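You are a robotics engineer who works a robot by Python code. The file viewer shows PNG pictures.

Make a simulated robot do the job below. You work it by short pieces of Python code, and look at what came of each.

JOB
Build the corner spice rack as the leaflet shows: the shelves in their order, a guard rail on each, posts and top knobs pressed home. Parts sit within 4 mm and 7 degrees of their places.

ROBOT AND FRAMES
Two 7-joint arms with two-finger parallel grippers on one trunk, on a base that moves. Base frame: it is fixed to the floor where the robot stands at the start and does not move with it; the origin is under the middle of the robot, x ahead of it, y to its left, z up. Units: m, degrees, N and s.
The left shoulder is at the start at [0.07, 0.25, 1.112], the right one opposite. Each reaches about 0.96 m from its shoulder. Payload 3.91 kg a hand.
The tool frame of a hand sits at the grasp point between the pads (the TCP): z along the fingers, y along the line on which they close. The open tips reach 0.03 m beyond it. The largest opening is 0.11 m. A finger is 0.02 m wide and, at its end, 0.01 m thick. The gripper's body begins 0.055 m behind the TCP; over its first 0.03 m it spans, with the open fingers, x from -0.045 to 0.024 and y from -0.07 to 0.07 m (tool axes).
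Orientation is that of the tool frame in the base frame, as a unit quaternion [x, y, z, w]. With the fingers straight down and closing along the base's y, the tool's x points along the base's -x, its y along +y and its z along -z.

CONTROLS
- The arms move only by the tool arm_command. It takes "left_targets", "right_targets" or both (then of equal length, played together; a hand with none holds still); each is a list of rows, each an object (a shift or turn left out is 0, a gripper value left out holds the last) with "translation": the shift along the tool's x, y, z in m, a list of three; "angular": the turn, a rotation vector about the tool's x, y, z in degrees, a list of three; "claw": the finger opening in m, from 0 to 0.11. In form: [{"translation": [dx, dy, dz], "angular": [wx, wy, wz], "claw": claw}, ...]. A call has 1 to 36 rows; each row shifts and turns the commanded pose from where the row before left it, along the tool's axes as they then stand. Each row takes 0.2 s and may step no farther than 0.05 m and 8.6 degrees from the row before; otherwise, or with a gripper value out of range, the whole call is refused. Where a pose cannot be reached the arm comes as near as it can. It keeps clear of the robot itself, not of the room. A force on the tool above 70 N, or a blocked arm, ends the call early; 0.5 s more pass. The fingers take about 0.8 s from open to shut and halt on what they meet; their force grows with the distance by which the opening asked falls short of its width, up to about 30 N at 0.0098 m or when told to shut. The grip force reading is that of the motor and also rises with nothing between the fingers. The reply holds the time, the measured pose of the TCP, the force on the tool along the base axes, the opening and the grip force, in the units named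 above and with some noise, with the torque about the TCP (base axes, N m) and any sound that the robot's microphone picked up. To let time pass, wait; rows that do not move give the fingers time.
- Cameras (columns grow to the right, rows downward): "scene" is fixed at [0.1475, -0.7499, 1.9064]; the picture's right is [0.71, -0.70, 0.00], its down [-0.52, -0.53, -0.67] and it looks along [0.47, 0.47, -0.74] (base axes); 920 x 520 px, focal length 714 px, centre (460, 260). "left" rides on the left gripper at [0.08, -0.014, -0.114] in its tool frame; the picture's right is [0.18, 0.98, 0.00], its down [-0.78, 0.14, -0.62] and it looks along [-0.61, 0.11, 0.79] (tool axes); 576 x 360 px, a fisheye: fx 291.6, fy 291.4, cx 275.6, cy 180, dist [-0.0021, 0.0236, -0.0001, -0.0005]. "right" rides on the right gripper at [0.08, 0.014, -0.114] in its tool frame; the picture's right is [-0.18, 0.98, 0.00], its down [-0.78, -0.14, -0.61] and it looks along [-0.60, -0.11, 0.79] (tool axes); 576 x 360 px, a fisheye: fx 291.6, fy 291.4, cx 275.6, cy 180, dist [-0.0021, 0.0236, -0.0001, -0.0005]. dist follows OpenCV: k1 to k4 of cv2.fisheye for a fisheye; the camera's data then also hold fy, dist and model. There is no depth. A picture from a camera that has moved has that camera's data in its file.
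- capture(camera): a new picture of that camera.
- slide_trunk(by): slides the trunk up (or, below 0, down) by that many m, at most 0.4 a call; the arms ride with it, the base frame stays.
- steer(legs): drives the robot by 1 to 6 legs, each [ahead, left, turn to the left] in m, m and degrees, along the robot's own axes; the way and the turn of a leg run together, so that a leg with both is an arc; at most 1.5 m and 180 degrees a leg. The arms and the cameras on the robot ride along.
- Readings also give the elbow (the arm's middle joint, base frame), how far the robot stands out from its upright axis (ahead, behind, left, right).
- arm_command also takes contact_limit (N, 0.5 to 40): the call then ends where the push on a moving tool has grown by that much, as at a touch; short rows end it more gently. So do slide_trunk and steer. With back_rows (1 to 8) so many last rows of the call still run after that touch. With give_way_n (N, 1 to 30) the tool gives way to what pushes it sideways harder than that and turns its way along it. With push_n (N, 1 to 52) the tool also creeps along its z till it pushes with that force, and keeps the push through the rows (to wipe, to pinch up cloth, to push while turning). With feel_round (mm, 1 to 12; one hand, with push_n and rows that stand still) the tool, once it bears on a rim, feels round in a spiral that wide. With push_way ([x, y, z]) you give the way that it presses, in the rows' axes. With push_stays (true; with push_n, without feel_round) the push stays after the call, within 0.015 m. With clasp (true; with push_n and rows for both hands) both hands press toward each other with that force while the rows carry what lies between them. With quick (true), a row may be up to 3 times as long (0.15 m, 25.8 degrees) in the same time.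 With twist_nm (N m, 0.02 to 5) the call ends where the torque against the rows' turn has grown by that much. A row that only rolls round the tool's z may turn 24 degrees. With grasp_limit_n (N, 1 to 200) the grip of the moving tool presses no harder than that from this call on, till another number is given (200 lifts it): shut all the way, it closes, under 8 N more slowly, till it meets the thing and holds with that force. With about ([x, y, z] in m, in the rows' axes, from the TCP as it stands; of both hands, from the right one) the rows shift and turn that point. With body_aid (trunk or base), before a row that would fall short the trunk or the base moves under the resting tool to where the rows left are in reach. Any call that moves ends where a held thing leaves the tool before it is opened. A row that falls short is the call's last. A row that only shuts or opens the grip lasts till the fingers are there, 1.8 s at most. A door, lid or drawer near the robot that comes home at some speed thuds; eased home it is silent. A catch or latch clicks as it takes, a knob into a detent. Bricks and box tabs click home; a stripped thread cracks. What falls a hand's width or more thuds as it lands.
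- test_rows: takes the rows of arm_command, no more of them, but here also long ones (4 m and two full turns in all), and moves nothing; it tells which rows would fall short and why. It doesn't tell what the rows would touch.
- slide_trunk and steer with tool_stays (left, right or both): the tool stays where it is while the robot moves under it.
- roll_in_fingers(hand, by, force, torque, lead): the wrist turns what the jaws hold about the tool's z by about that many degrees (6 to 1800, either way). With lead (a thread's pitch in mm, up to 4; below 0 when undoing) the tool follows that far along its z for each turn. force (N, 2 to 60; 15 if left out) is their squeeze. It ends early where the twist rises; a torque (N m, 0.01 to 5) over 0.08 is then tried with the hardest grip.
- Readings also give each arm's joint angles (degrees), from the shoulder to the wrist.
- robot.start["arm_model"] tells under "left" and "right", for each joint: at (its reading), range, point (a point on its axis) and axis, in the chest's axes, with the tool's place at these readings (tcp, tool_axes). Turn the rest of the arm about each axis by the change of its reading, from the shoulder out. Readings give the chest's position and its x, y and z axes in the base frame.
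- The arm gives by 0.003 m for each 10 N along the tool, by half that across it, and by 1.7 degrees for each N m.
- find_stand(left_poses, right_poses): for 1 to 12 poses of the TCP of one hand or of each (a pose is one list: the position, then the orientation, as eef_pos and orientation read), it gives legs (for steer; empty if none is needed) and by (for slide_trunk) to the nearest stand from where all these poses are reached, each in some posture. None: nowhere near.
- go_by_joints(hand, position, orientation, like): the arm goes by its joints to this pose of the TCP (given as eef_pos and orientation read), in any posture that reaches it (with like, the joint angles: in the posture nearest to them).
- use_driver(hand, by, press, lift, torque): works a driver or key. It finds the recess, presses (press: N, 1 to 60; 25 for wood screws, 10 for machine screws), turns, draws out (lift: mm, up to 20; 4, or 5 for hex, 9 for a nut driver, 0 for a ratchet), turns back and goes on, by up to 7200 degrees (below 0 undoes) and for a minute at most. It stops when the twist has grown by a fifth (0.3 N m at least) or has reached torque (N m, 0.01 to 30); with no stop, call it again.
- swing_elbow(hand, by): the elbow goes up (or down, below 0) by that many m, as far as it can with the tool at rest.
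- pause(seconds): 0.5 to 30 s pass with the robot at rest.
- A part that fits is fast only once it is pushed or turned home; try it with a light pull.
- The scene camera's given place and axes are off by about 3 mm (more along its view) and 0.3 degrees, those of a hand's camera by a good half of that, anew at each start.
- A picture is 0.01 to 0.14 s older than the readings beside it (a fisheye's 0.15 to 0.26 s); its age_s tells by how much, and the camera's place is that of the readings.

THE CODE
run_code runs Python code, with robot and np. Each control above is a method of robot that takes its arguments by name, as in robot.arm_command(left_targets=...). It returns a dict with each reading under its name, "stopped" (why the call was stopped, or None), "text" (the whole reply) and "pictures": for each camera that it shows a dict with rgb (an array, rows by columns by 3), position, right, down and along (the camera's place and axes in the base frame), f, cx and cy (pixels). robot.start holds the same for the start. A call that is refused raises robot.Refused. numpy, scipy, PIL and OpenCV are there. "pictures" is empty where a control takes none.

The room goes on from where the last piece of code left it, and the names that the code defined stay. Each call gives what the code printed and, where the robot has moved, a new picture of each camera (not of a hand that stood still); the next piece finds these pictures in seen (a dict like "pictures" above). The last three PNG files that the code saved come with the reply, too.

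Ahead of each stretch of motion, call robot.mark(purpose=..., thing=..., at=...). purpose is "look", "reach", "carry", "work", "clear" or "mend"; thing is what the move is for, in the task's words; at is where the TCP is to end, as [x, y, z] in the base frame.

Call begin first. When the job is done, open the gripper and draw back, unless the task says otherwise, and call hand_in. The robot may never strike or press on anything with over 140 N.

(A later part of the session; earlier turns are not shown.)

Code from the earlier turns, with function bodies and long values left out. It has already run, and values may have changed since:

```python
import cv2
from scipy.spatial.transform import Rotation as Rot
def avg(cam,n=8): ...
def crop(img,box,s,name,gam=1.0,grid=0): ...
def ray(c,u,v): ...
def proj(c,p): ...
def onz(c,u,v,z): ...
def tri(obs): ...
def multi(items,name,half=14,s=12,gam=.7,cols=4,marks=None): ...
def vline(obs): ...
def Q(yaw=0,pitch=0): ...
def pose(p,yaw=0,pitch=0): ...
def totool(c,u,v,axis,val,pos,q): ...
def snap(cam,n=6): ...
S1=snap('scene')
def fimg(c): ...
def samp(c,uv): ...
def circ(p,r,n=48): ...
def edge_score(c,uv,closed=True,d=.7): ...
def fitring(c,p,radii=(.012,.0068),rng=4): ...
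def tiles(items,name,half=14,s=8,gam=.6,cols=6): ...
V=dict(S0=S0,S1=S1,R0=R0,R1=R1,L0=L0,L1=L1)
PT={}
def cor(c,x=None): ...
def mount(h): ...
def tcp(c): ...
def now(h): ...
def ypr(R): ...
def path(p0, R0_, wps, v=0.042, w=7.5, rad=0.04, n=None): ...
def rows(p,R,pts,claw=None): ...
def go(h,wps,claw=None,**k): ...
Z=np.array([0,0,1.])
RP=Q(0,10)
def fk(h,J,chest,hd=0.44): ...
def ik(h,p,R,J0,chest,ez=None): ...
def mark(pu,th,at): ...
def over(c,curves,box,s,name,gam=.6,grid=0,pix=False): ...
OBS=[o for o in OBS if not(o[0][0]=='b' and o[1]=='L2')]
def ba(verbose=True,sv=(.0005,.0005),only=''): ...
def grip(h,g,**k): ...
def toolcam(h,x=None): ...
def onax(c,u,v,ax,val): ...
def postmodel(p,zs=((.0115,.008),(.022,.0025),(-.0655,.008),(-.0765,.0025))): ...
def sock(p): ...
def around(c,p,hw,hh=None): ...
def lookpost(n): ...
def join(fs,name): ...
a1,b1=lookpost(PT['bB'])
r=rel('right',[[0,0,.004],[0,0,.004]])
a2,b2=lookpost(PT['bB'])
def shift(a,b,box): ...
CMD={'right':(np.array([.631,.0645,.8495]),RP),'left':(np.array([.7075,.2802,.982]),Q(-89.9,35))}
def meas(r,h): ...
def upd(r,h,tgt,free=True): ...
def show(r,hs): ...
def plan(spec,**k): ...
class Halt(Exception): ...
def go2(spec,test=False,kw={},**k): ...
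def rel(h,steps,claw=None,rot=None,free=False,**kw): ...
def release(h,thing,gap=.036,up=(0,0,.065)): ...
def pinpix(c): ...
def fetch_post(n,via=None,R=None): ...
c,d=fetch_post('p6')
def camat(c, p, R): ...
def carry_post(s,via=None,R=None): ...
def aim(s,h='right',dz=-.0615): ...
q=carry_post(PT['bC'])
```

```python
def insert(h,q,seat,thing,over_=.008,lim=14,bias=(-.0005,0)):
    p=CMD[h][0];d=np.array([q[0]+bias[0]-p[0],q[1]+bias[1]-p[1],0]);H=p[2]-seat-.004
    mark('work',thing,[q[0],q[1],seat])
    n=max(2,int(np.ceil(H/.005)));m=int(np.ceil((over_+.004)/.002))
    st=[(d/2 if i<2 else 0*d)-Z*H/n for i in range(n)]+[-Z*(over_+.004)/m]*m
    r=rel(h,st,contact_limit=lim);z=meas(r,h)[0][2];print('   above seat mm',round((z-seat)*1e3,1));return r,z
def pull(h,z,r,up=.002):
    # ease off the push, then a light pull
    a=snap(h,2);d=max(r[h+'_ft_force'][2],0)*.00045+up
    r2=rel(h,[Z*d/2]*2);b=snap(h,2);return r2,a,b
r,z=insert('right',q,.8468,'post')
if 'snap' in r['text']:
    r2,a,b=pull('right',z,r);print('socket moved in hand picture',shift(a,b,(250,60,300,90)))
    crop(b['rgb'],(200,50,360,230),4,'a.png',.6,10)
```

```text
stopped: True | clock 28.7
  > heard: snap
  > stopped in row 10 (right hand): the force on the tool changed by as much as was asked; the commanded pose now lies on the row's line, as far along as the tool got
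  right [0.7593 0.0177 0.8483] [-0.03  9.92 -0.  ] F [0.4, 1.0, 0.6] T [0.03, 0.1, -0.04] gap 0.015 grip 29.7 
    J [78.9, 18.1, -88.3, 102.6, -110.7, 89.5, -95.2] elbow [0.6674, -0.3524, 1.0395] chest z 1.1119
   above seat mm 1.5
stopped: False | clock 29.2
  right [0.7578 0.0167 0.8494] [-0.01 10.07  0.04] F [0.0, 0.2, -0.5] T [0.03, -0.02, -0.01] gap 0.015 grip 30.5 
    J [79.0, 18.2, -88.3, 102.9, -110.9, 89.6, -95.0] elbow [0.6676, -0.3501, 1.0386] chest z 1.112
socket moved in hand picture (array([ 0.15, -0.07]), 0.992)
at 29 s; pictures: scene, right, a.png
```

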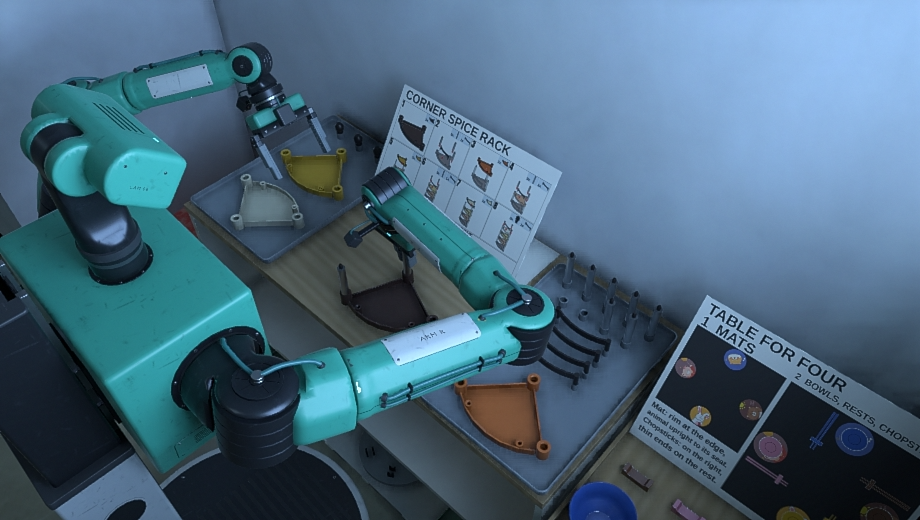

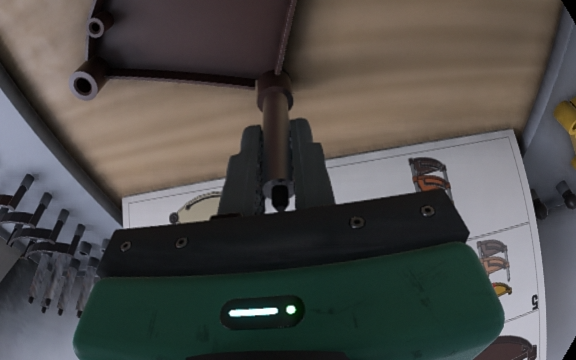

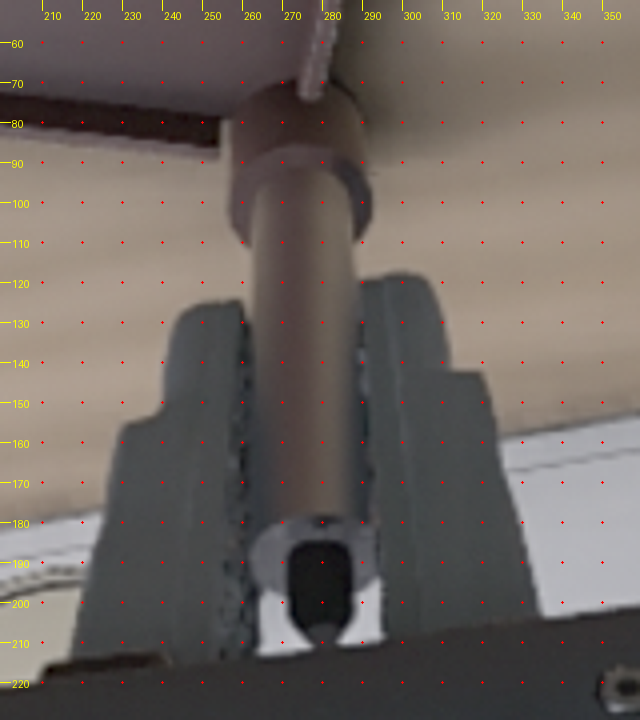

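```python
release('right','post',up=(.01,0,.065))
c,d=fetch_post('p7',via=[([.84,-.22,.93],RP)])
assert abs(d[0]-5)<8 and abs(d[1])<6 and d[2]>.8
q=carry_post(PT['bA'])
```

```text
stopped: False | clock 31.0
  right [0.7699 0.02   0.9149] [ 0.01 10.1  -0.05] F [-0.8, -0.5, -0.5] T [-0.03, 0.03, 0.0] gap 0.0357 grip 0.1 
    J [84.2, 17.5, -84.4, 101.9, -104.9, 93.8, -96.4] elbow [0.6771, -0.3471, 1.0764] chest z 1.112
stopped: False | clock 34.4
  right [ 0.9448 -0.3585  0.8403] [ 0.02 10.02 -0.01] F [-0.9, 0.1, 1.2] T [0.01, -0.01, -0.01] gap 0.0357 grip 0.1 
    J [77.7, 46.3, -82.0, 75.4, -103.0, 78.0, -150.1] elbow [0.5745, -0.5207, 1.0543] chest z 1.1125
    err mm [-1.2 -2.3  0.3]
pin offset px (13, 3, 0.97)
Traceback (most recent call last):
  File "code26", line 4, in <module>
    assert abs(d[0]-5)<8 and abs(d[1])<6 and d[2]>.8
           ^^^^^^^^^^^^^^^^^^^^^^^^^^^^^^^^^^^^^^^^^
AssertionError
at 34 s; pictures: scene, right
```

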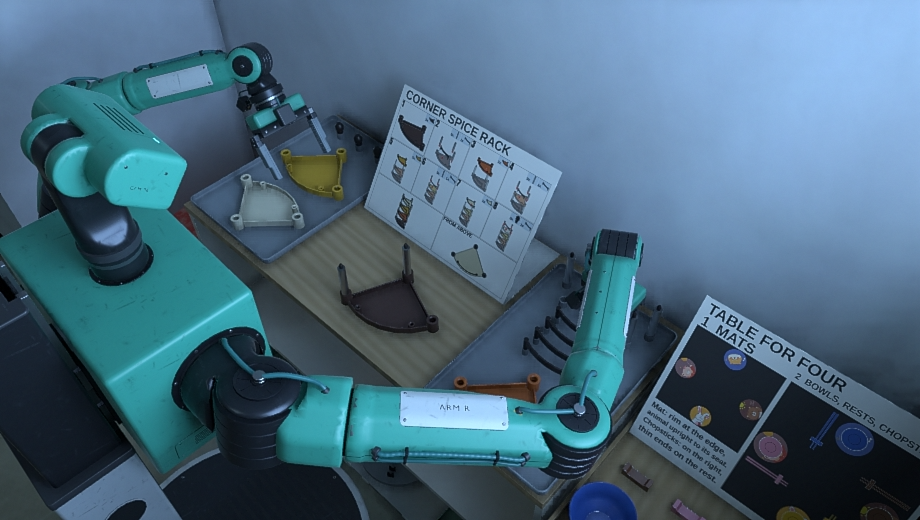

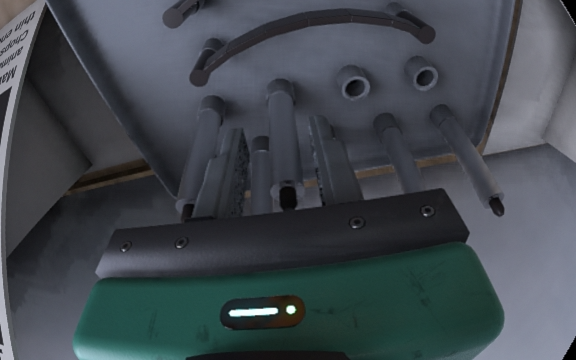

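```python
RL=[]
_show=show
def show(r,hs):
    RL.append({k:v for k,v in r.items() if k!='pictures'}|{h+'_cam':now(h)[0] for h in('left','right')});_show(r,hs)
def carry_post(s,d,via=None,R=None):
    R=R or RP
    dy=(d[0]-5.6)*.00044
    if abs(dy)>.0015: r=rel('right',[CMD['right'][1].apply([0,dy,0]),[0,0,0]],{0:.026,1:0.0})
    else: r=rel('right',[[0,0,0]],0.0)
    if not .013<r['right_finger_gap']<.017: raise Halt('gap')
    p,R0_=CMD['right'];tg=s+.088*Z;mark('carry','post',s+.0625*Z)
    via=via or [([.85,min(-.21,(p[1]+s[1])/2-.05),max(.92,tg[2]+.0)],R)]
    go('right',[(p+.025*Z,R0_,.45),(p+.075*Z,R0_)]+via+[(tg+.035*Z,R),(tg,R,.6)])
    return aim(s)
q=carry_post(PT['bA'],d)
```

```text
stopped: False | clock 35.0
  right [ 0.9446 -0.355   0.8408] [-0.01 10.03 -0.01] F [0.1, -0.4, 0.4] T [0.02, 0.01, 0.01] gap 0.0148 grip 29.9 
    J [77.8, 46.0, -82.1, 75.6, -103.1, 78.2, -149.7] elbow [0.5783, -0.5186, 1.0527] chest z 1.1125
stopped: False | clock 38.2
  right [ 0.7075 -0.1089  0.872 ] [ 0.03  9.91 -0.01] F [1.1, -0.6, 0.6] T [0.01, 0.0, -0.03] gap 0.0148 grip 30.4 
    J [79.2, 37.7, -85.8, 121.8, -108.7, 91.3, -96.3] elbow [0.6124, -0.4756, 1.0486] chest z 1.1084
    err mm [-1.9  1.  -0. ]
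socket seen at [ 0.7101 -0.1115  0.784 ] offset mm [ 1.6 -2.1]
at 38 s; pictures: scene, right, a.png
```

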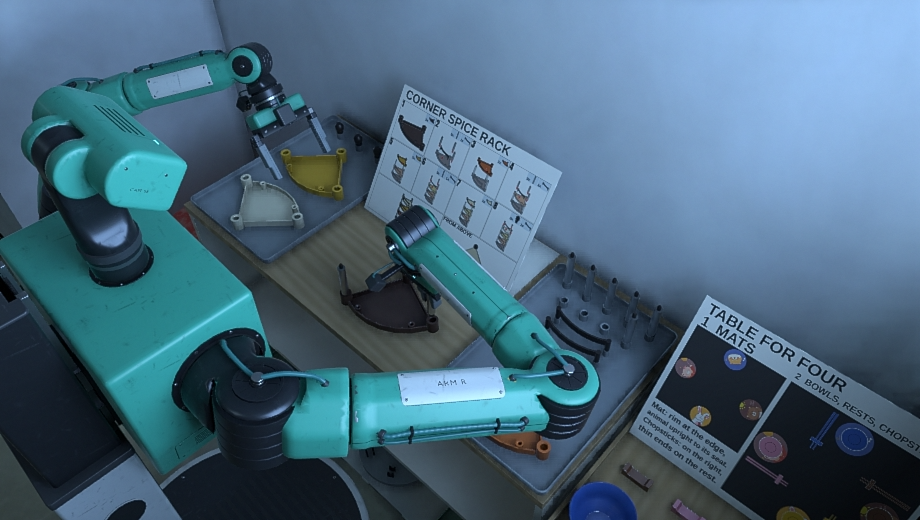

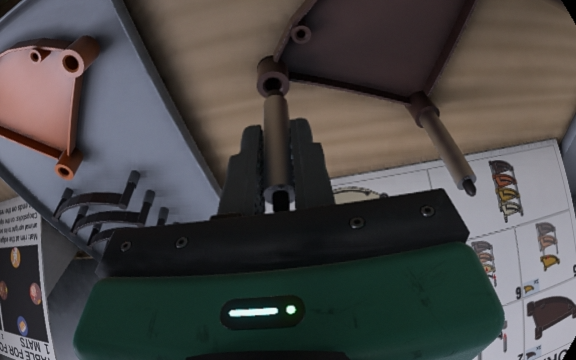

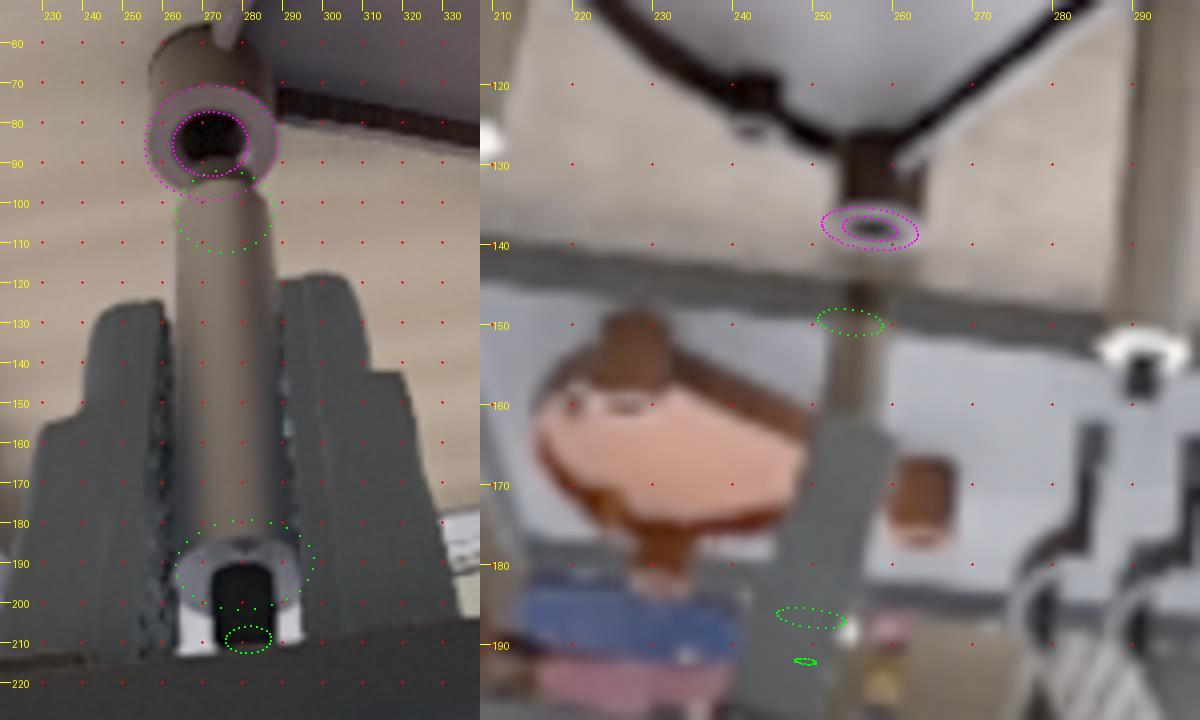

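```python
def finish_post(q,s,bx,dz=.0628):
    r,z=insert('right',q,s[2]+dz,'post',bias=(bx,0))
    if 'snap' not in r['text']: raise Halt('no snap')
    r2,a,b=pull('right',z,r);sh=shift(a,b,(250,60,300,90));print('socket moved in hand picture',sh)
    crop(b['rgb'],(200,50,360,230),3,'b.png',.6,10);return sh
finish_post(q,PT['bA'],-.0018)
# rail holes on the shelves
items=[]
for n,dd in {'hbB':dict(R5=(216.7,83.2),R1=(438.5,7.2)),'hbA':dict(R5=(130,152),R1=(369,42),L1=(88.8,29.2)),'hoA':dict(S0=(519.3,442.5),R1=(136,58.5)),'hoB':dict(S0=(468,402.6),R1=(211,32),R0=(248.5,164.5)),'hwB':dict(S1=(293.5,206.3),L1=(403.5,100)),'hwA':dict(S1=(262.3,182.8),L1=(465.5,115.5))}.items():
    ob=[]
    for k,uv in dd.items():
        cc=cor(V[k]);c,U=fitring(cc,onz(cc,*uv,.777),radii=(.0065,.0035),rng=1);items.append((V[k],c,U,n+k));ob.append((cc,*c))
    p,e=tri(ob);s=n[1];C,A,B=PT[s+'C'],PT[s+'A'],PT[s+'B'];u=(A+B)/2-C;u/=np.linalg.norm(u);w=np.cross(Z,u)
    print(n,p,e,'local',(p-C)@u,(p-C)@w,(p-C)[2])
tiles(items,'a.png',half=12,s=8,cols=7)
```

```text
stopped: True | clock 41.1
  > heard: snap
  > stopped in row 11 (right hand): the force on the tool changed by as much as was asked; the commanded pose now lies on the row's line, as far along as the tool got
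  right [ 0.7091 -0.1121  0.8469] [0.01 9.99 0.01] F [-1.0, -0.2, 1.7] T [0.04, 0.01, 0.01] gap 0.0148 grip 30.6 
    J [76.9, 38.2, -87.4, 121.2, -111.8, 89.3, -96.8] elbow [0.6088, -0.4787, 1.0369] chest z 1.1083
   above seat mm 0.0
stopped: False | clock 41.6
  right [ 0.7094 -0.1122  0.8474] [ 0.06 10.13 -0.15] F [0.2, -0.6, -1.2] T [-0.04, 0.02, 0.02] gap 0.0148 grip 29.9 
    J [77.0, 38.2, -87.4, 121.2, -111.7, 89.5, -96.8] elbow [0.6081, -0.4801, 1.0369] chest z 1.1083
socket moved in hand picture (array([-0.  ,  0.06]), 1.0)
hbB [0.6303 0.023  0.7738] [array([0.7, 0.9]), array([-0.3, -0.5])] local 0.11405559780324229 -0.057837072096080244 -0.010174126389679072
hbA [ 0.6782 -0.0844  0.7729] [array([ 0.9, -0. ]), array([-0.1, -0.2]), array([-0.6,  0. ])] local 0.11373908270421136 0.05976070100844244 -0.011072366507179687
hoA [ 0.6382 -0.4084  0.7788] [array([ 0.2, -0.1]), array([ 0. , -0.3])] local 0.11391301236386615 0.05879003509548542 -0.008772631094676964
hoB [ 0.6305 -0.2909  0.7792] [array([0.2, 0.1]), array([ 0.1, -0.4]), array([0.2, 0.3])] local 0.11465807914624315 -0.05896544171498844 -0.008339064689347864
hwB [0.7095 0.348  0.7792] [array([ 0.2, -0. ]), array([ 0.2, -0.2])] local 0.11680026044392924 -0.058587766189812575 -0.008427270273714815
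hwA [0.7022 0.4639 0.7826] [array([0.7, 0.3]), array([ 1.1, -0.2])] local 0.11498146934168292 0.05754462823672502 -0.004954132026493752
at 42 s; pictures: scene, right, b.png, a.png
```

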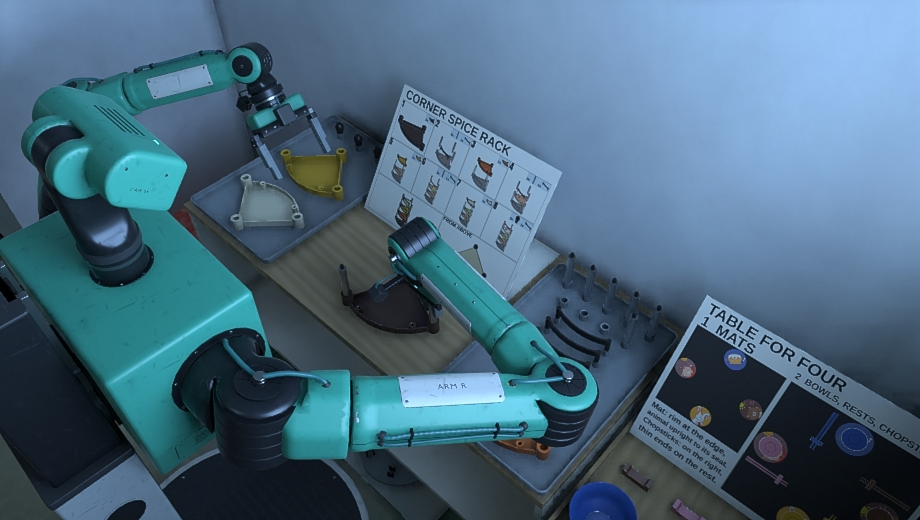

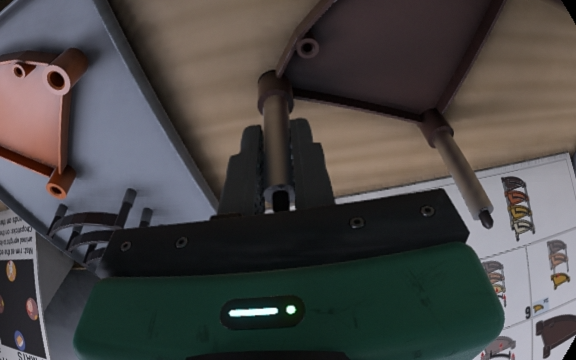

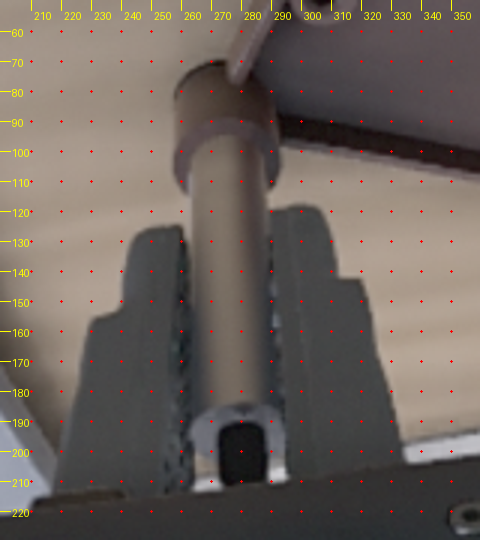

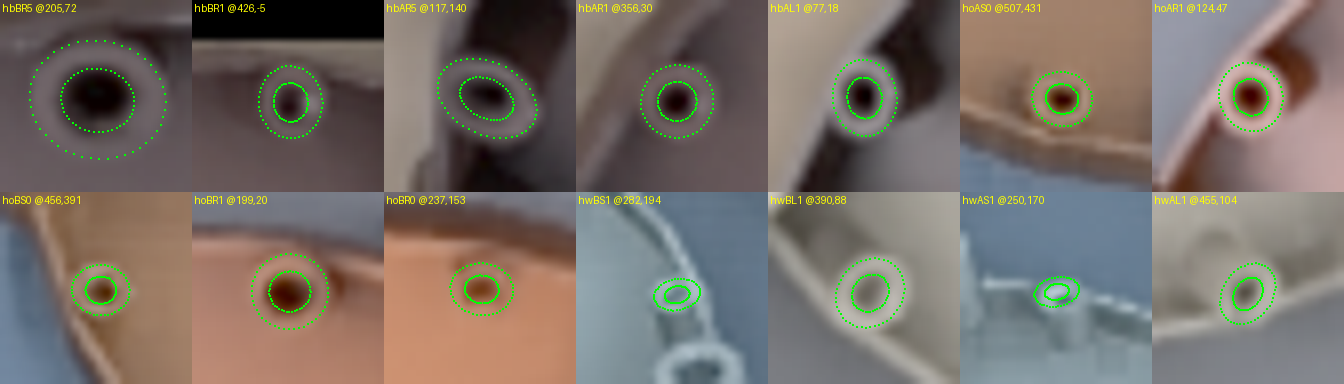

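```python
def railgrasp(i):
    a,b=PT['r%d'%i],PT['r%d'%(i+4)];yaw=3.4;u=np.array([-np.cos(np.radians(yaw)),-np.sin(np.radians(yaw)),0])
    return (a+b)/2+.0138*u+.007*Z,Q(yaw-90)
def railmodel(p,yaw,z0=-.007):
    # p: TCP at the bar's middle, yaw: of the hand
    R=Q(yaw);an=np.radians(np.linspace(-27.2,27.2,7));out=[]
    for rr in(.1265,.1305):
        v=np.stack([rr*np.sin(an),.1281-rr*np.cos(an),0*an-z0],1);out.append(np.vstack([np.linspace(v[i],v[i+1],6) for i in range(6)]))
    for s in(1,-1):
        for z,rr in((0,.0045),(.030,.0045),(.039,.0015)): out.append(circ([s*.0587,.0138,z-z0],rr,20))
    return R.apply(np.vstack(out))+p
release('right','post',up=(.005,0,.065))
g,RR=railgrasp(0);mark('reach','guard rail',g)
r=go('right',[(g+[0,.01,.07],Q(-80)),(g+.04*Z,RR),(g,RR,.5)],.022)
a=snap('right',3);c=camat(a,*CMD['right'])
over(a,[proj(c,railmodel(g,-86.6)),proj(c,railmodel(railgrasp(1)[0],-86.6))],(200,0,440,230),5,'a.png',.6,10,pix=True)
```

```text
stopped: False | clock 43.4
  right [ 0.7134 -0.1103  0.9138] [ 0.05 10.32  0.11] F [-0.2, 1.0, 0.4] T [0.01, -0.03, -0.01] gap 0.0357 grip 0.0 
    J [82.6, 38.0, -82.6, 121.9, -103.9, 94.1, -97.0] elbow [0.6145, -0.4754, 1.0709] chest z 1.1084
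stopped: False | clock 46.8
  right [ 0.785  -0.3432  0.8131] [-86.64  -0.03  -0.17] F [0.2, -0.3, 0.9] T [0.0, 0.03, 0.0] gap 0.0217 grip 0.1 
    J [70.4, 59.6, -80.0, 102.8, -101.1, 85.2, -50.2] elbow [0.5, -0.5818, 1.0361] chest z 1.1101
    err mm [ 1.1 -3.  -1.4]
at 47 s; pictures: scene, right, a.png
```

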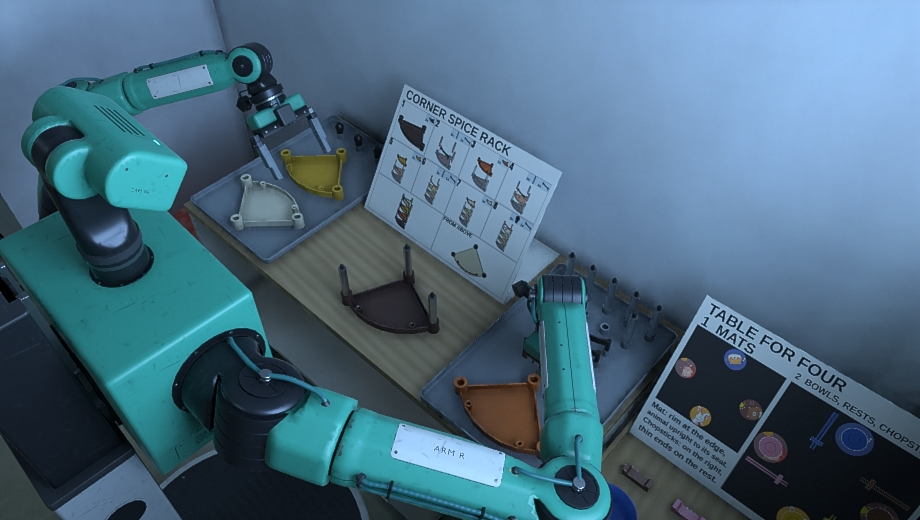

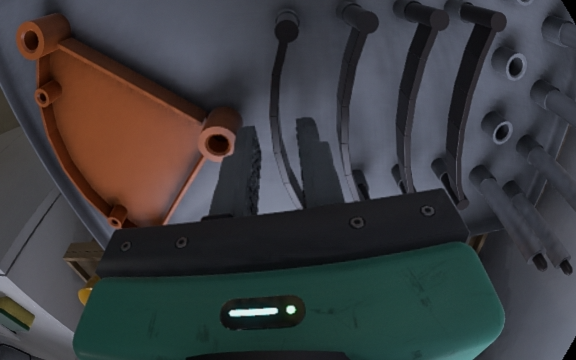

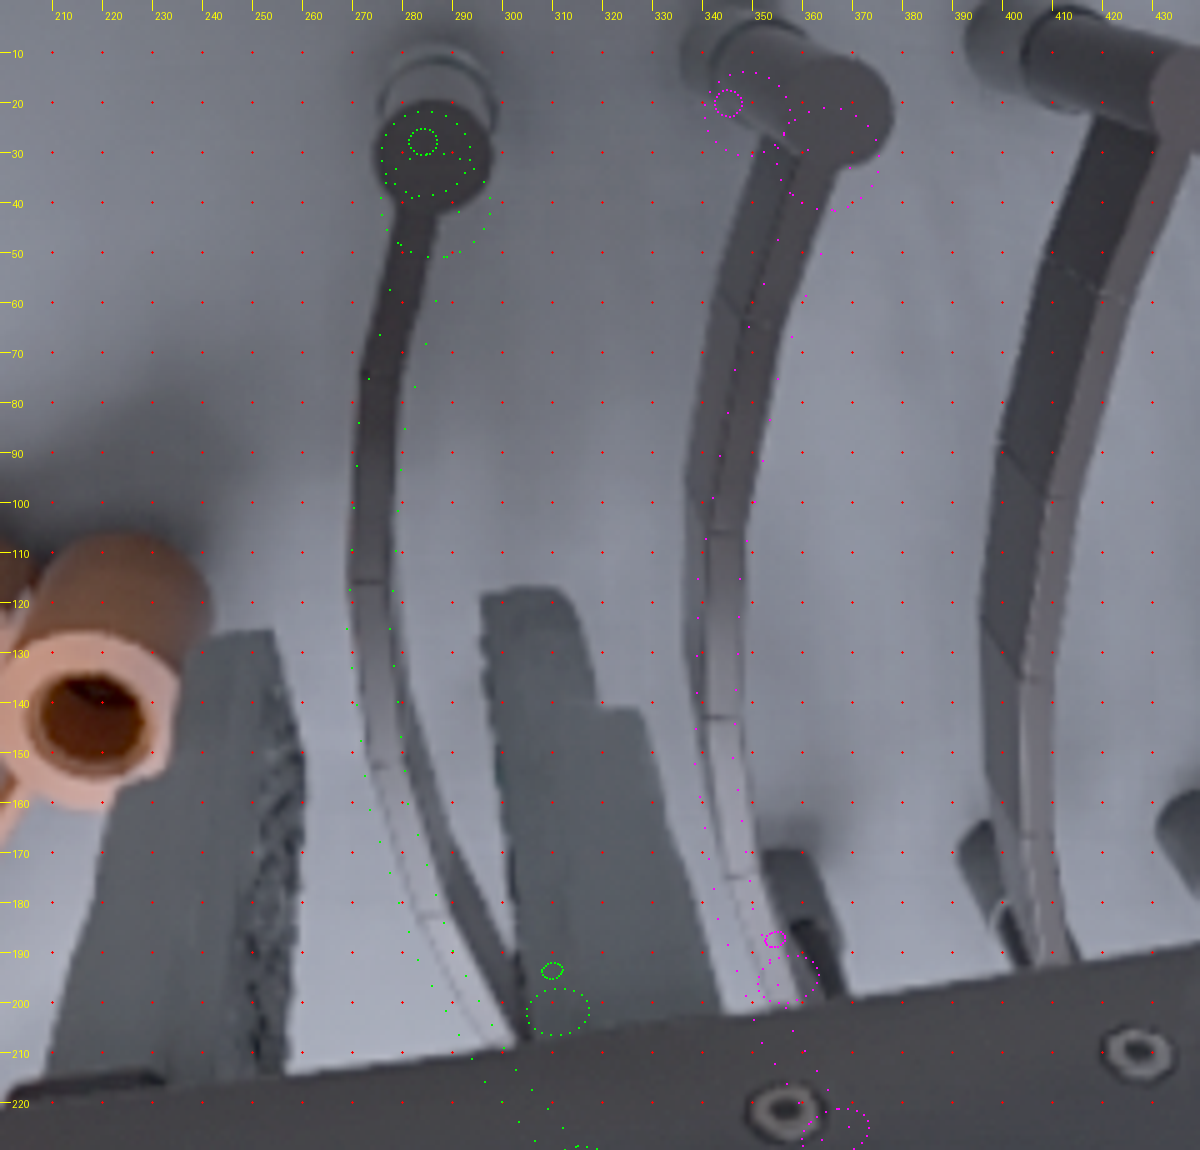

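```python
V['R6']=a;items=[];cc=cor(a)
for n,uv,rad in[('r0',(286,30.7),(.005,)),('r1',(367,22),(.005,)),('r2',(439,19.5),(.005,)),('r3',(498,22),(.005,)),('oC',(216.5,144),(.012,.007)),('oB',(30,41),(.012,.007))]:
    c,U=fitring(cc,onz(cc,*uv,PT[n][2]),radii=rad,rng=1);items.append((a,c,U,n));OBS.append((n,'R6',c,.4))
tiles(items,'a.png',half=22,s=5)
ba(sv=(.0008,.0015))
for x in RL: print(x['clock'],x['left_eef_pos'],x['left_cam'],x['robot x, y, heading'],x['chest position'],x['chest axes'][0],np.round((x['right_cam']-x['right_eef_pos'])*1e3,1))
```

```text
scene [-0.3 -1.1 -5.4] [ 0.11  0.2  -0.23] sd [2.2 2.4 2.7] [0.1  0.09 0.09]
left [ 0.2 -2.  -1.2] [-0.08 -0.1   0.1 ] sd [1.  1.4 1.4] [0.11 0.1  0.1 ]
right [-2.1  0.2 -3.2] [ 0.1   0.01 -0.15] sd [0.3 1.2 1.3] [0.12 0.09 0.09]
rms 0.16407536082521626 big [('lBL', 'R0', array([-1. ,  0.2]))]
L0 world [ 0.2 -0.5  0.2] [-0.03 -0.06  0.04]
L1 world [-1.7 -0.2  1.5] [-0.05 -0.11 -0.12]
L2 world [ 0.5  0.1 -0.7] [0.01 0.04 0.  ]
R0 world [-0.3  0.3 -0.2] [ 0.04  0.03 -0.09]
R1 world [-2.2  0.6  1. ] [-0.01  0.03 -0.  ]
R2 world [ 0.3  0.3 -1. ] [0.01 0.05 0.01]
R3 world [-0.6  0.6  0.8] [ 0.01 -0.03  0.02]
R6 world [ 0.2 -1.2  0.8] [-0.02 -0.    0.  ]
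bC [0.7588 0.0165 0.7844]
bA [ 0.7104 -0.1097  0.7844]
bB [0.6328 0.0652 0.7845]
oC [ 0.7494 -0.3425  0.7879]
oA [ 0.6597 -0.4437  0.7879]
oB [ 0.6483 -0.2528  0.7879]
wC [0.591  0.4008 0.7879]
wB [0.6911 0.3098 0.7879]
wA [0.682  0.5008 0.7879]
yC [0.9031 0.4205 0.7879]
yA [0.8123 0.3203 0.7879]
yB [0.8029 0.5113 0.7879]
p0 [ 0.9851 -0.2279  0.8575]
p1 [ 0.9885 -0.2782  0.8575]
p2 [ 0.9914 -0.3283  0.8575]
p3 [ 0.9944 -0.3782  0.8575]
p4 [ 0.9974 -0.428   0.8575]
p5 [ 0.9412 -0.2558  0.8575]
p6 [ 0.9438 -0.3058  0.8575]
p7 [ 0.9468 -0.3558  0.8575]
p8 [ 0.9499 -0.4056  0.8576]
r0 [ 0.7949 -0.2807  0.8081]
r1 [ 0.8286 -0.2788  0.8081]
r2 [ 0.8625 -0.2769  0.8081]
r3 [ 0.8963 -0.2749  0.8081]
r4 [ 0.802  -0.3976  0.8081]
r5 [ 0.8352 -0.3952  0.8081]
r6 [ 0.8693 -0.3934  0.8081]
r7 [ 0.9034 -0.3915  0.8081]
lBR [ 0.853  -0.1692  0.7625]
lBL [0.8328 0.2515 0.7625]
lTL [0.9834 0.259  1.023 ]
lTR [ 1.0046 -0.1629  1.023 ]
side 0.13517391646097968
35.0 [0.7083, 0.2789, 0.9826] [0.7082 0.2792 0.9831] [0.2148, 0.0024, 0.4] [0.222, -0.0001, 1.1125] [1.0, 0.0075, -0.0038] [ 0.4 -0.3  0.2]
38.2 [0.7081, 0.2795, 0.9825] [0.7079 0.2804 0.9841] [0.2148, 0.0024, 0.4] [0.2207, 0.0017, 1.1084] [1.0, 0.0076, -0.0035] [-0.5  1.2 -0.4]
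41.1 [0.708, 0.2795, 0.9825] [0.7078 0.2804 0.9841] [0.2148, 0.0024, 0.4] [0.2204, 0.0017, 1.1083] [1.0, 0.0076, -0.0031] [-0.4  0.   1.3]
41.6 [0.7083, 0.2795, 0.9824] [0.7081 0.2804 0.984 ] [0.2148, 0.0024, 0.4] [0.2208, 0.0017, 1.1083] [1.0, 0.0076, -0.0035] [-0.6 -0.3 -0.3]
43.4 [0.7082, 0.2795, 0.9824] [0.708  0.2804 0.984 ] [0.2148, 0.0024, 0.4] [0.2208, 0.0017, 1.1084] [1.0, 0.0076, -0.0035] [-0.8  0.  -0.8]
46.8 [0.7082, 0.2788, 0.9827] [0.7071 0.2814 0.9833] [0.2148, 0.0024, 0.4] [0.2216, -0.0005, 1.1101] [1.0, 0.0075, -0.0034] [-0.4  0.3 -0.1]
at 47 s; pictures: a.png
```

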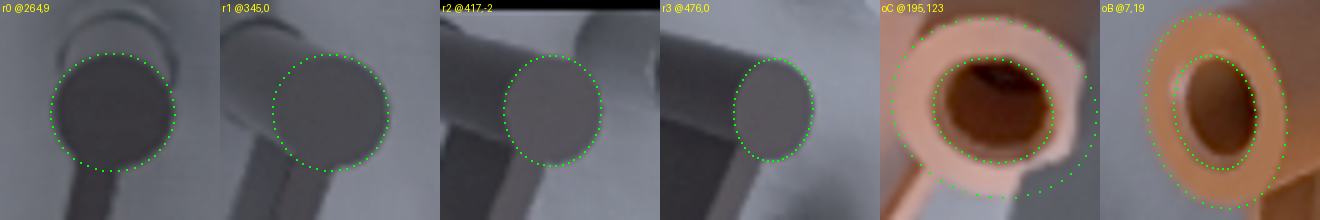

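```python
tc=toolcam('right')
leg=onax(tc,*OBS[-6][2],2,.0058);mid=onax(tc,275.8,152.5,2,.0058);print(leg,mid,onax(tc,273.3,116,2,.0058),onax(tc,286,183,2,.0058))
dx=((leg[0]-.0585)+mid[0])/2;dy=mid[1]+.0004
sh=CMD['right'][1].apply([dx,dy,0]);print(sh)
r=rel('right',[sh,[0,0,0]],{0:.016,1:0.0})
CMD['right']=(meas(r,'right')[0],CMD['right'][1])
a=snap('right',3);V['R7']=a;c=camat(a,*CMD['right'])
over(a,[proj(c,railmodel(CMD['right'][0],ypr(CMD['right'][1])[0],-.0058))],(220,0,360,230),5,'a.png',.6,10,pix=True)
```

```text
[0.0629 0.0137 0.0058] [ 0.0053 -0.0008  0.0058] [0.0252 0.0015 0.0058] [-0.0147  0.0012  0.0058]
[-0.0007  0.0048  0.    ]
stopped: False | clock 47.5
  right [ 0.7849 -0.3405  0.8138] [-86.54   0.01   0.07] F [3.0, -4.1, -0.4] T [-0.01, -0.08, 0.04] gap 0.0038 grip 30.2 
    J [70.5, 59.2, -79.9, 103.1, -101.4, 85.4, -49.6] elbow [0.5015, -0.5813, 1.0404] chest z 1.109
at 48 s; pictures: scene, right, a.png
```

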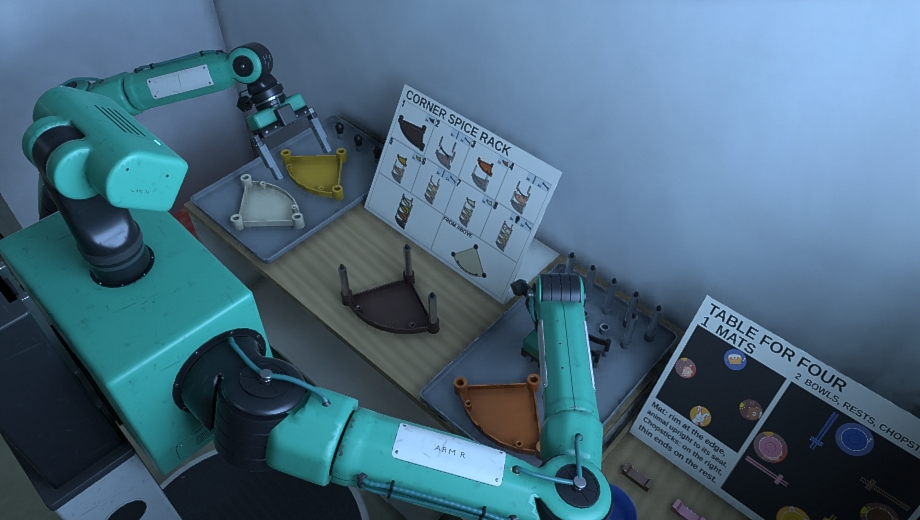

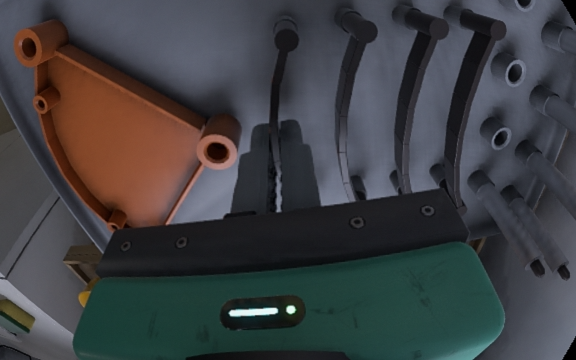

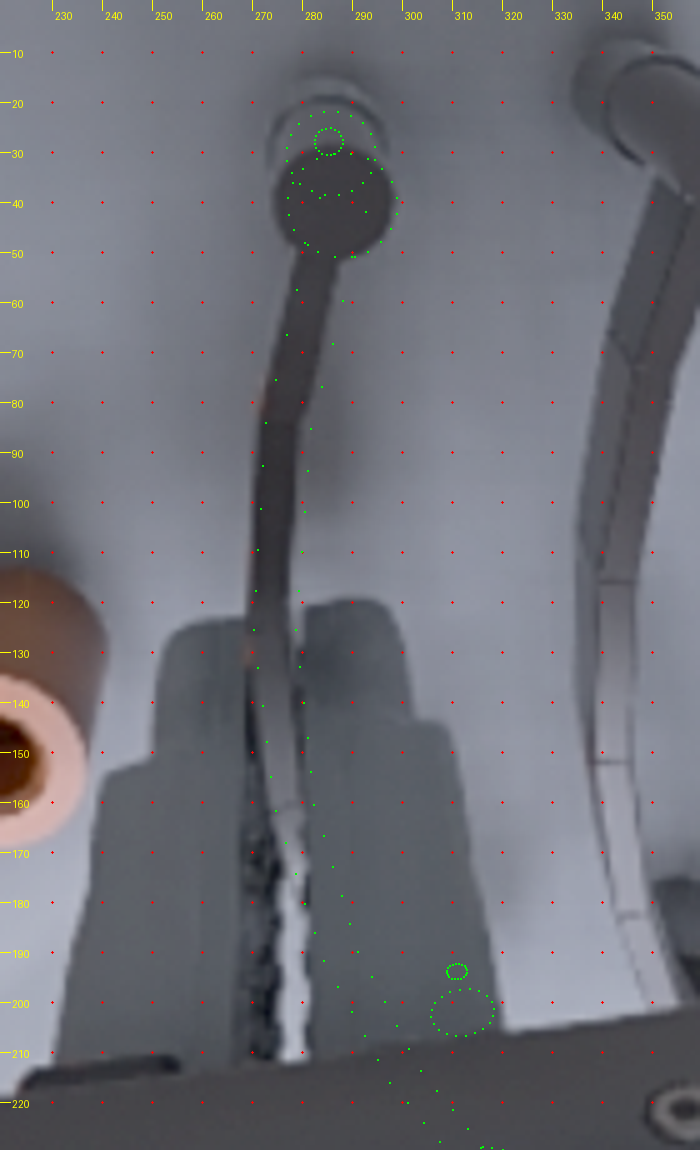

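```python
s=snap('scene');
for n,box in dict(B=(336,295,360,310),A=(415,322,442,337),C=(385,276,418,295)).items(): print(n,shift(S1,s,box))
def frame(C,A,B):
    # corner place and heading from three sockets
    L=np.array([[0,0],[1,1],[1,-1]])*.135/2**.5;W=np.array([C,A,B])[:,:2]
    l=L-L.mean(0);w=W-W.mean(0);th=np.arctan2((l[:,0]*w[:,1]-l[:,1]*w[:,0]).sum(),(l*w).sum())
    R=Rot.from_euler('z',th);return np.r_[W.mean(0),np.mean([C[2],A[2],B[2]])]-R.apply([*L.mean(0),0]),np.degrees(th)
def loc(F,p): return F[0]+Rot.from_euler('z',F[1],degrees=True).apply(p)
FB=frame(PT['bC'],PT['bA'],PT['bB']);print(FB)
k=.135/2**.5;LOC=dict(C=[0,0,0],A=[k,k,0],B=[k,-k,0],hA=[.1143,.0585,-.009],hB=[.1143,-.0585,-.009])
def shelfmodel(F):
    return np.vstack([sock(loc(F,LOC[n])) for n in 'CAB']+[circ(loc(F,LOC[n]),rr,24) for n in('hA','hB') for rr in(.0065,.0035)])
p,R=CMD['right'];RT=Q(FB[1]+90);tg=loc(FB,[.128,0,-.009+.036+.022]);print(tg,ypr(RT))
mark('carry','guard rail',tg-.022*Z)
p=p+[.0004,-.0005,0]
r=go('right',[(p+.02*Z,R,.4),(p+[0,.01,.06],R),([.75,-.25,.94],Q(-80)),([tg[0]+.003,tg[1]-.005,.94],RT),(tg+.04*Z,RT),(tg,RT,.6)])
def lookrail(F,z0=-.0058):
    a=snap('right',3);b=snap('left',3);s=snap('scene',3);p,R=CMD['right'];c=camat(a,p,R);rm=railmodel(p,ypr(R)[0],z0)
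    over(a,[proj(c,rm),proj(c,shelfmodel(F))],(220,0,520,200),4.5,'a.png',.6,10,pix=True)
    over(b,[rm,shelfmodel(F)],around(b,p-.04*Z,45),12,'b.png',.6,10)
    over(s,[rm,shelfmodel(F)],around(s,p-.04*Z,50,40),10,'c.png',.6,10);return a,b,s
a,b,s=lookrail(FB)
```

```text
B (array([0.79, 0.62]), 0.979)
A (array([1.34, 0.7 ]), 0.987)
C (array([1.44, 0.79]), 0.988)
(array([0.7589, 0.0164, 0.7844]), np.float64(-156.08505957845148))
[ 0.6418 -0.0354  0.8334] [-66.09  -0.     0.  ]
stopped: False | clock 51.0
  right [ 0.6415 -0.0316  0.8328] [-66.07  -0.06   0.14] F [0.4, 0.4, 0.3] T [0.04, 0.0, -0.01] gap 0.0038 grip 30.0 
    J [74.0, 26.0, -87.4, 120.3, -104.9, 93.2, -19.9] elbow [0.6467, -0.4018, 1.006] chest z 1.1084
    err mm [-0.3  3.9 -0.6]
at 51 s; pictures: scene, right, a.png, b.png, c.png
```

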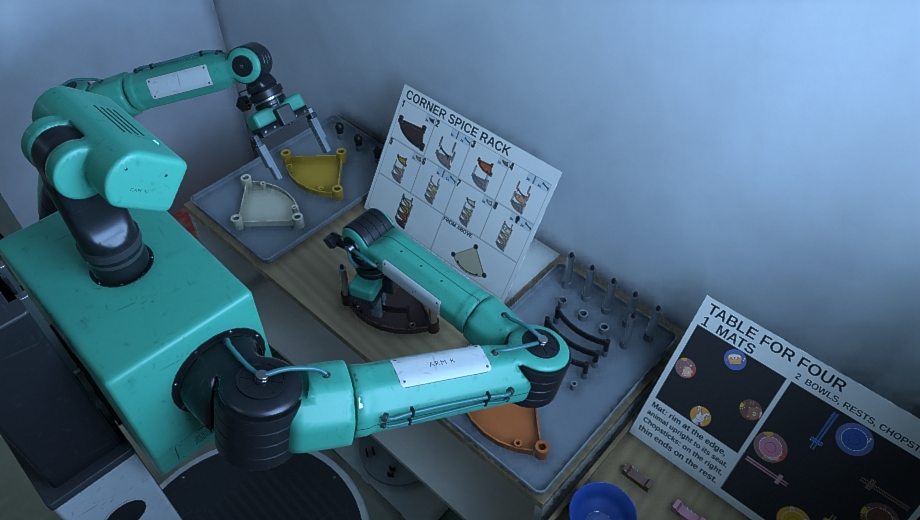

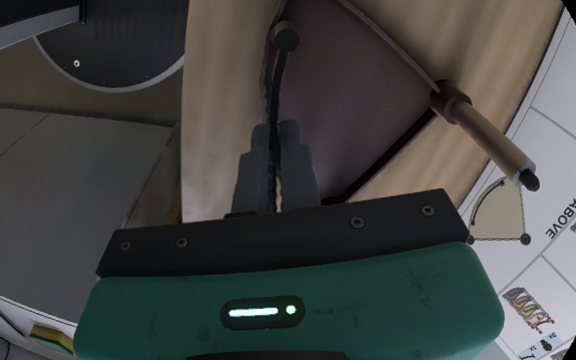

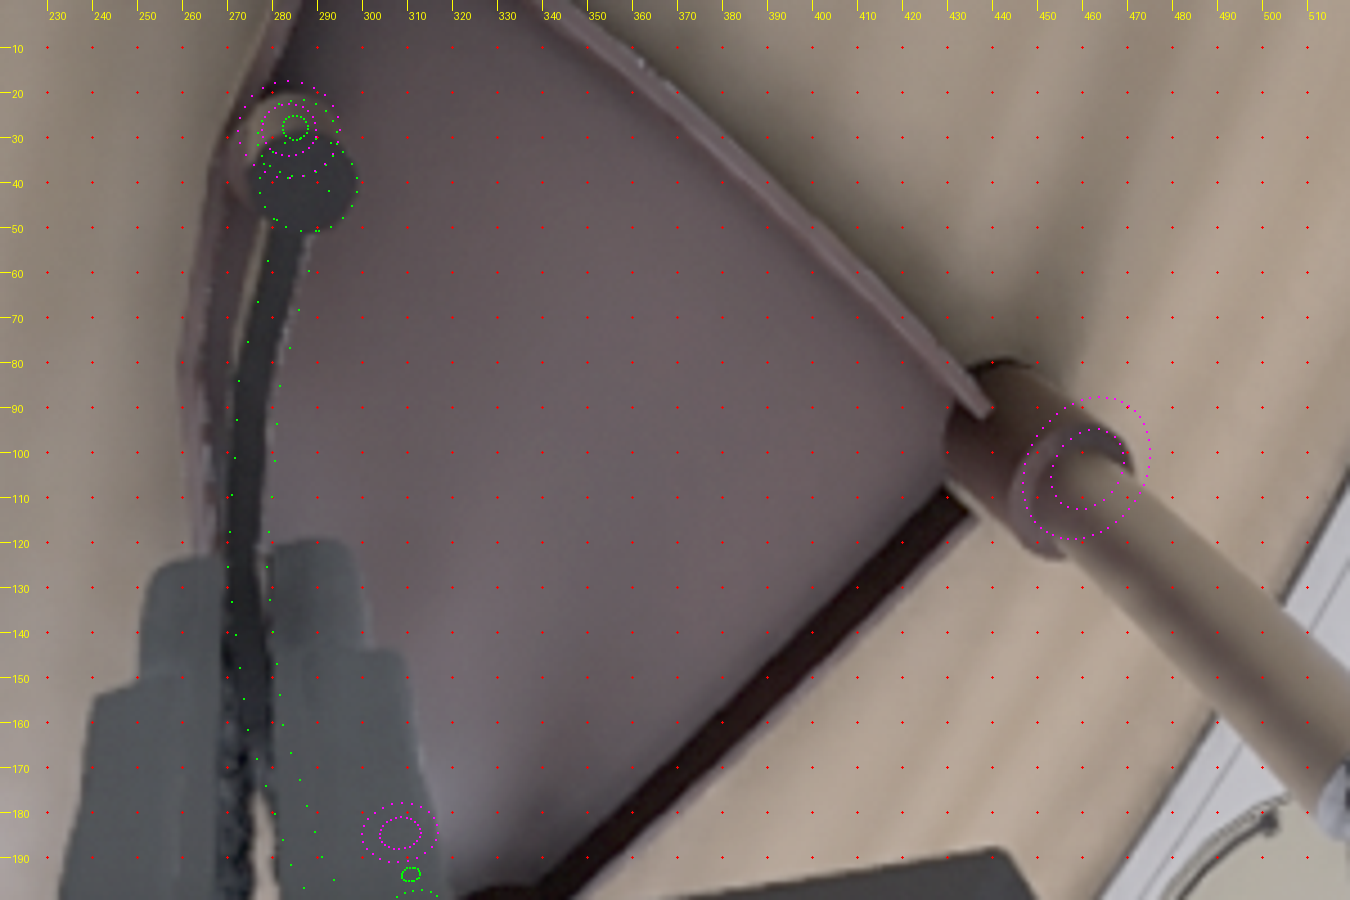

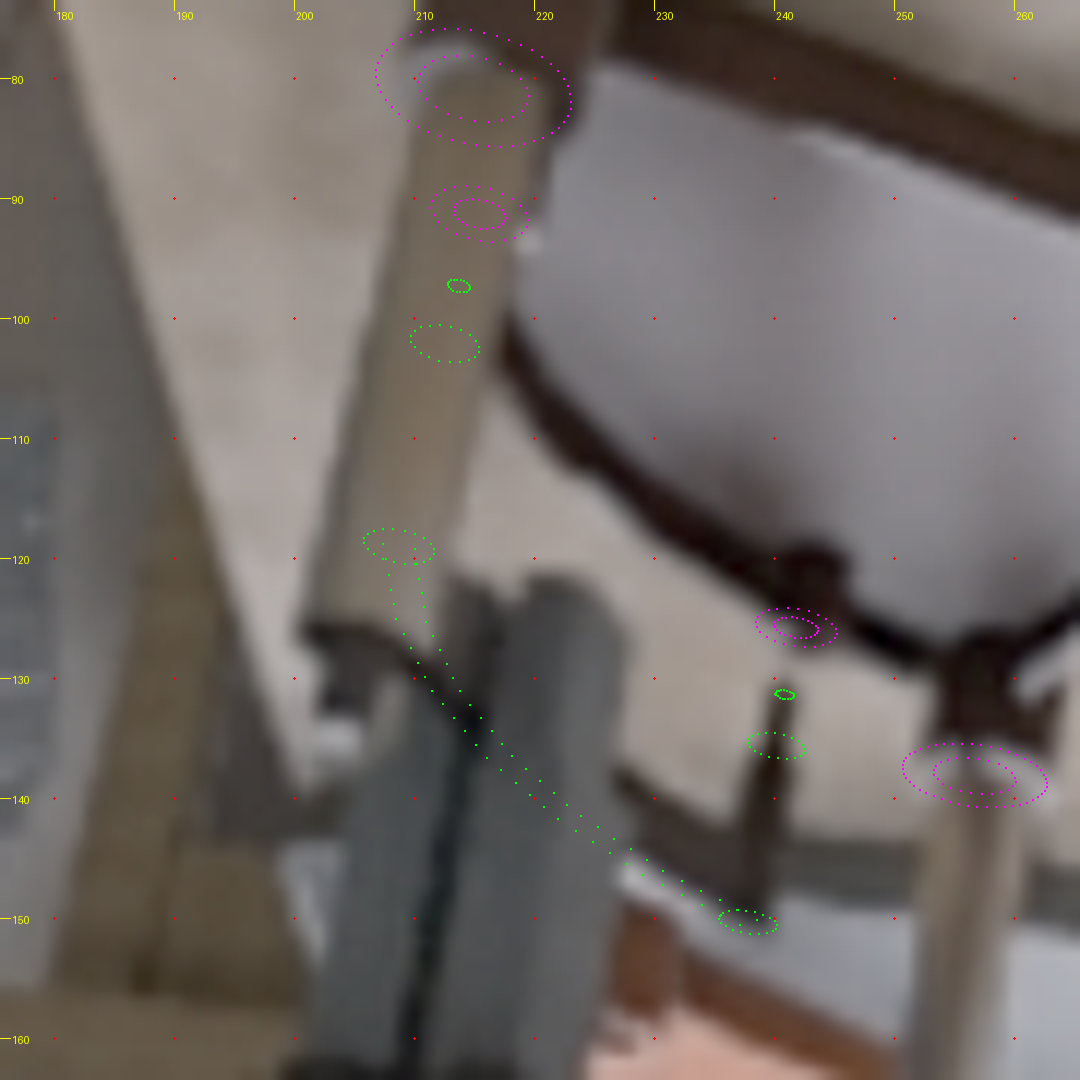

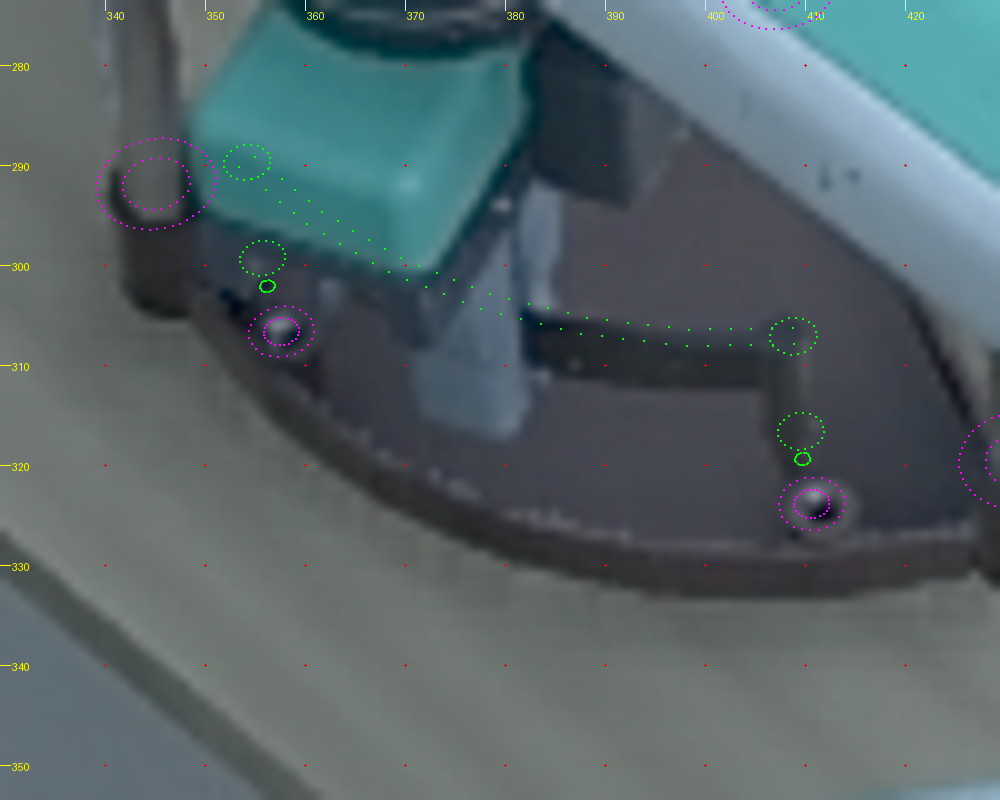

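```python
def fitshelf(c,F,feats,rng=6):
    W=[];L=[];items=[]
    for n,rad in feats:
        q=loc(F,LOC[n]);uv,U=fitring(c,q,radii=rad,rng=rng);W.append(onz(c,*uv,q[2]));L.append(LOC[n]);items.append((c,uv,U,n))
    W=np.array(W);L=np.array(L,float);l=L-L.mean(0);w=W-W.mean(0)
    th=np.arctan2((l[:,0]*w[:,1]-l[:,1]*w[:,0]).sum(),(l*w)[:,:2].sum());R=Rot.from_euler('z',th)
    G=(W.mean(0)-R.apply(L.mean(0)),np.degrees(th));print('fit',G,'res mm',np.round((loc(G,L)-W)[:,:2].ravel()*1e3,1));return G,items
p,R=CMD['right'];c=camat(a,p,R)
G,it=fitshelf(c,FB,[('C',(.012,)),('hB',(.0065,))])
Gs,it2=fitshelf(cor(s),FB,[('hA',(.0065,.0035)),('hB',(.0065,.0035)),('A',(.012,))],rng=2)
tiles(it+it2,'a.png',half=20,s=6)
print('holes in tool (hand cam)',R.inv().apply(loc(G,[LOC['hA'],LOC['hB']])-p))
print('far leg top by scene',onz(cor(s),408.2,306.7,p[2]-.0058),'hole',loc(Gs,LOC['hA']))
print('far leg tri',tri([(cor(s),408.2,306.7),(cor(b),237.7,150.3)]))
zz=loc(FB,LOC['hA'])[2]
print('left: hole',onz(cor(b),242.3,125.9,zz),'tip',onax(cor(b),240.7,130.2,1,-.0795))
```

```text
fit (array([0.759 , 0.0119, 0.7844]), np.float64(-157.50938855984947)) res mm [ 0.6 -0.  -0.6  0. ]
fit (array([0.7601, 0.0166, 0.7844]), np.float64(-155.90230267462024)) res mm [ 1.1  2.9  0.2 -1.9 -1.3 -1.1]
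holes in tool (hand cam) [[-0.0617  0.0099  0.0577]
 [ 0.0553  0.0128  0.0577]]
far leg top by scene [ 0.6779 -0.0799  0.8273] hole [ 0.6797 -0.0835  0.7754]
far leg tri (array([ 0.6778, -0.0802,  0.8278]), [array([ 0., -0.]), array([-0., -0.])])
left: hole [ 0.6789 -0.0835  0.7754] tip [ 0.6774 -0.0795  0.7869]
at 51 s; pictures: a.png
```

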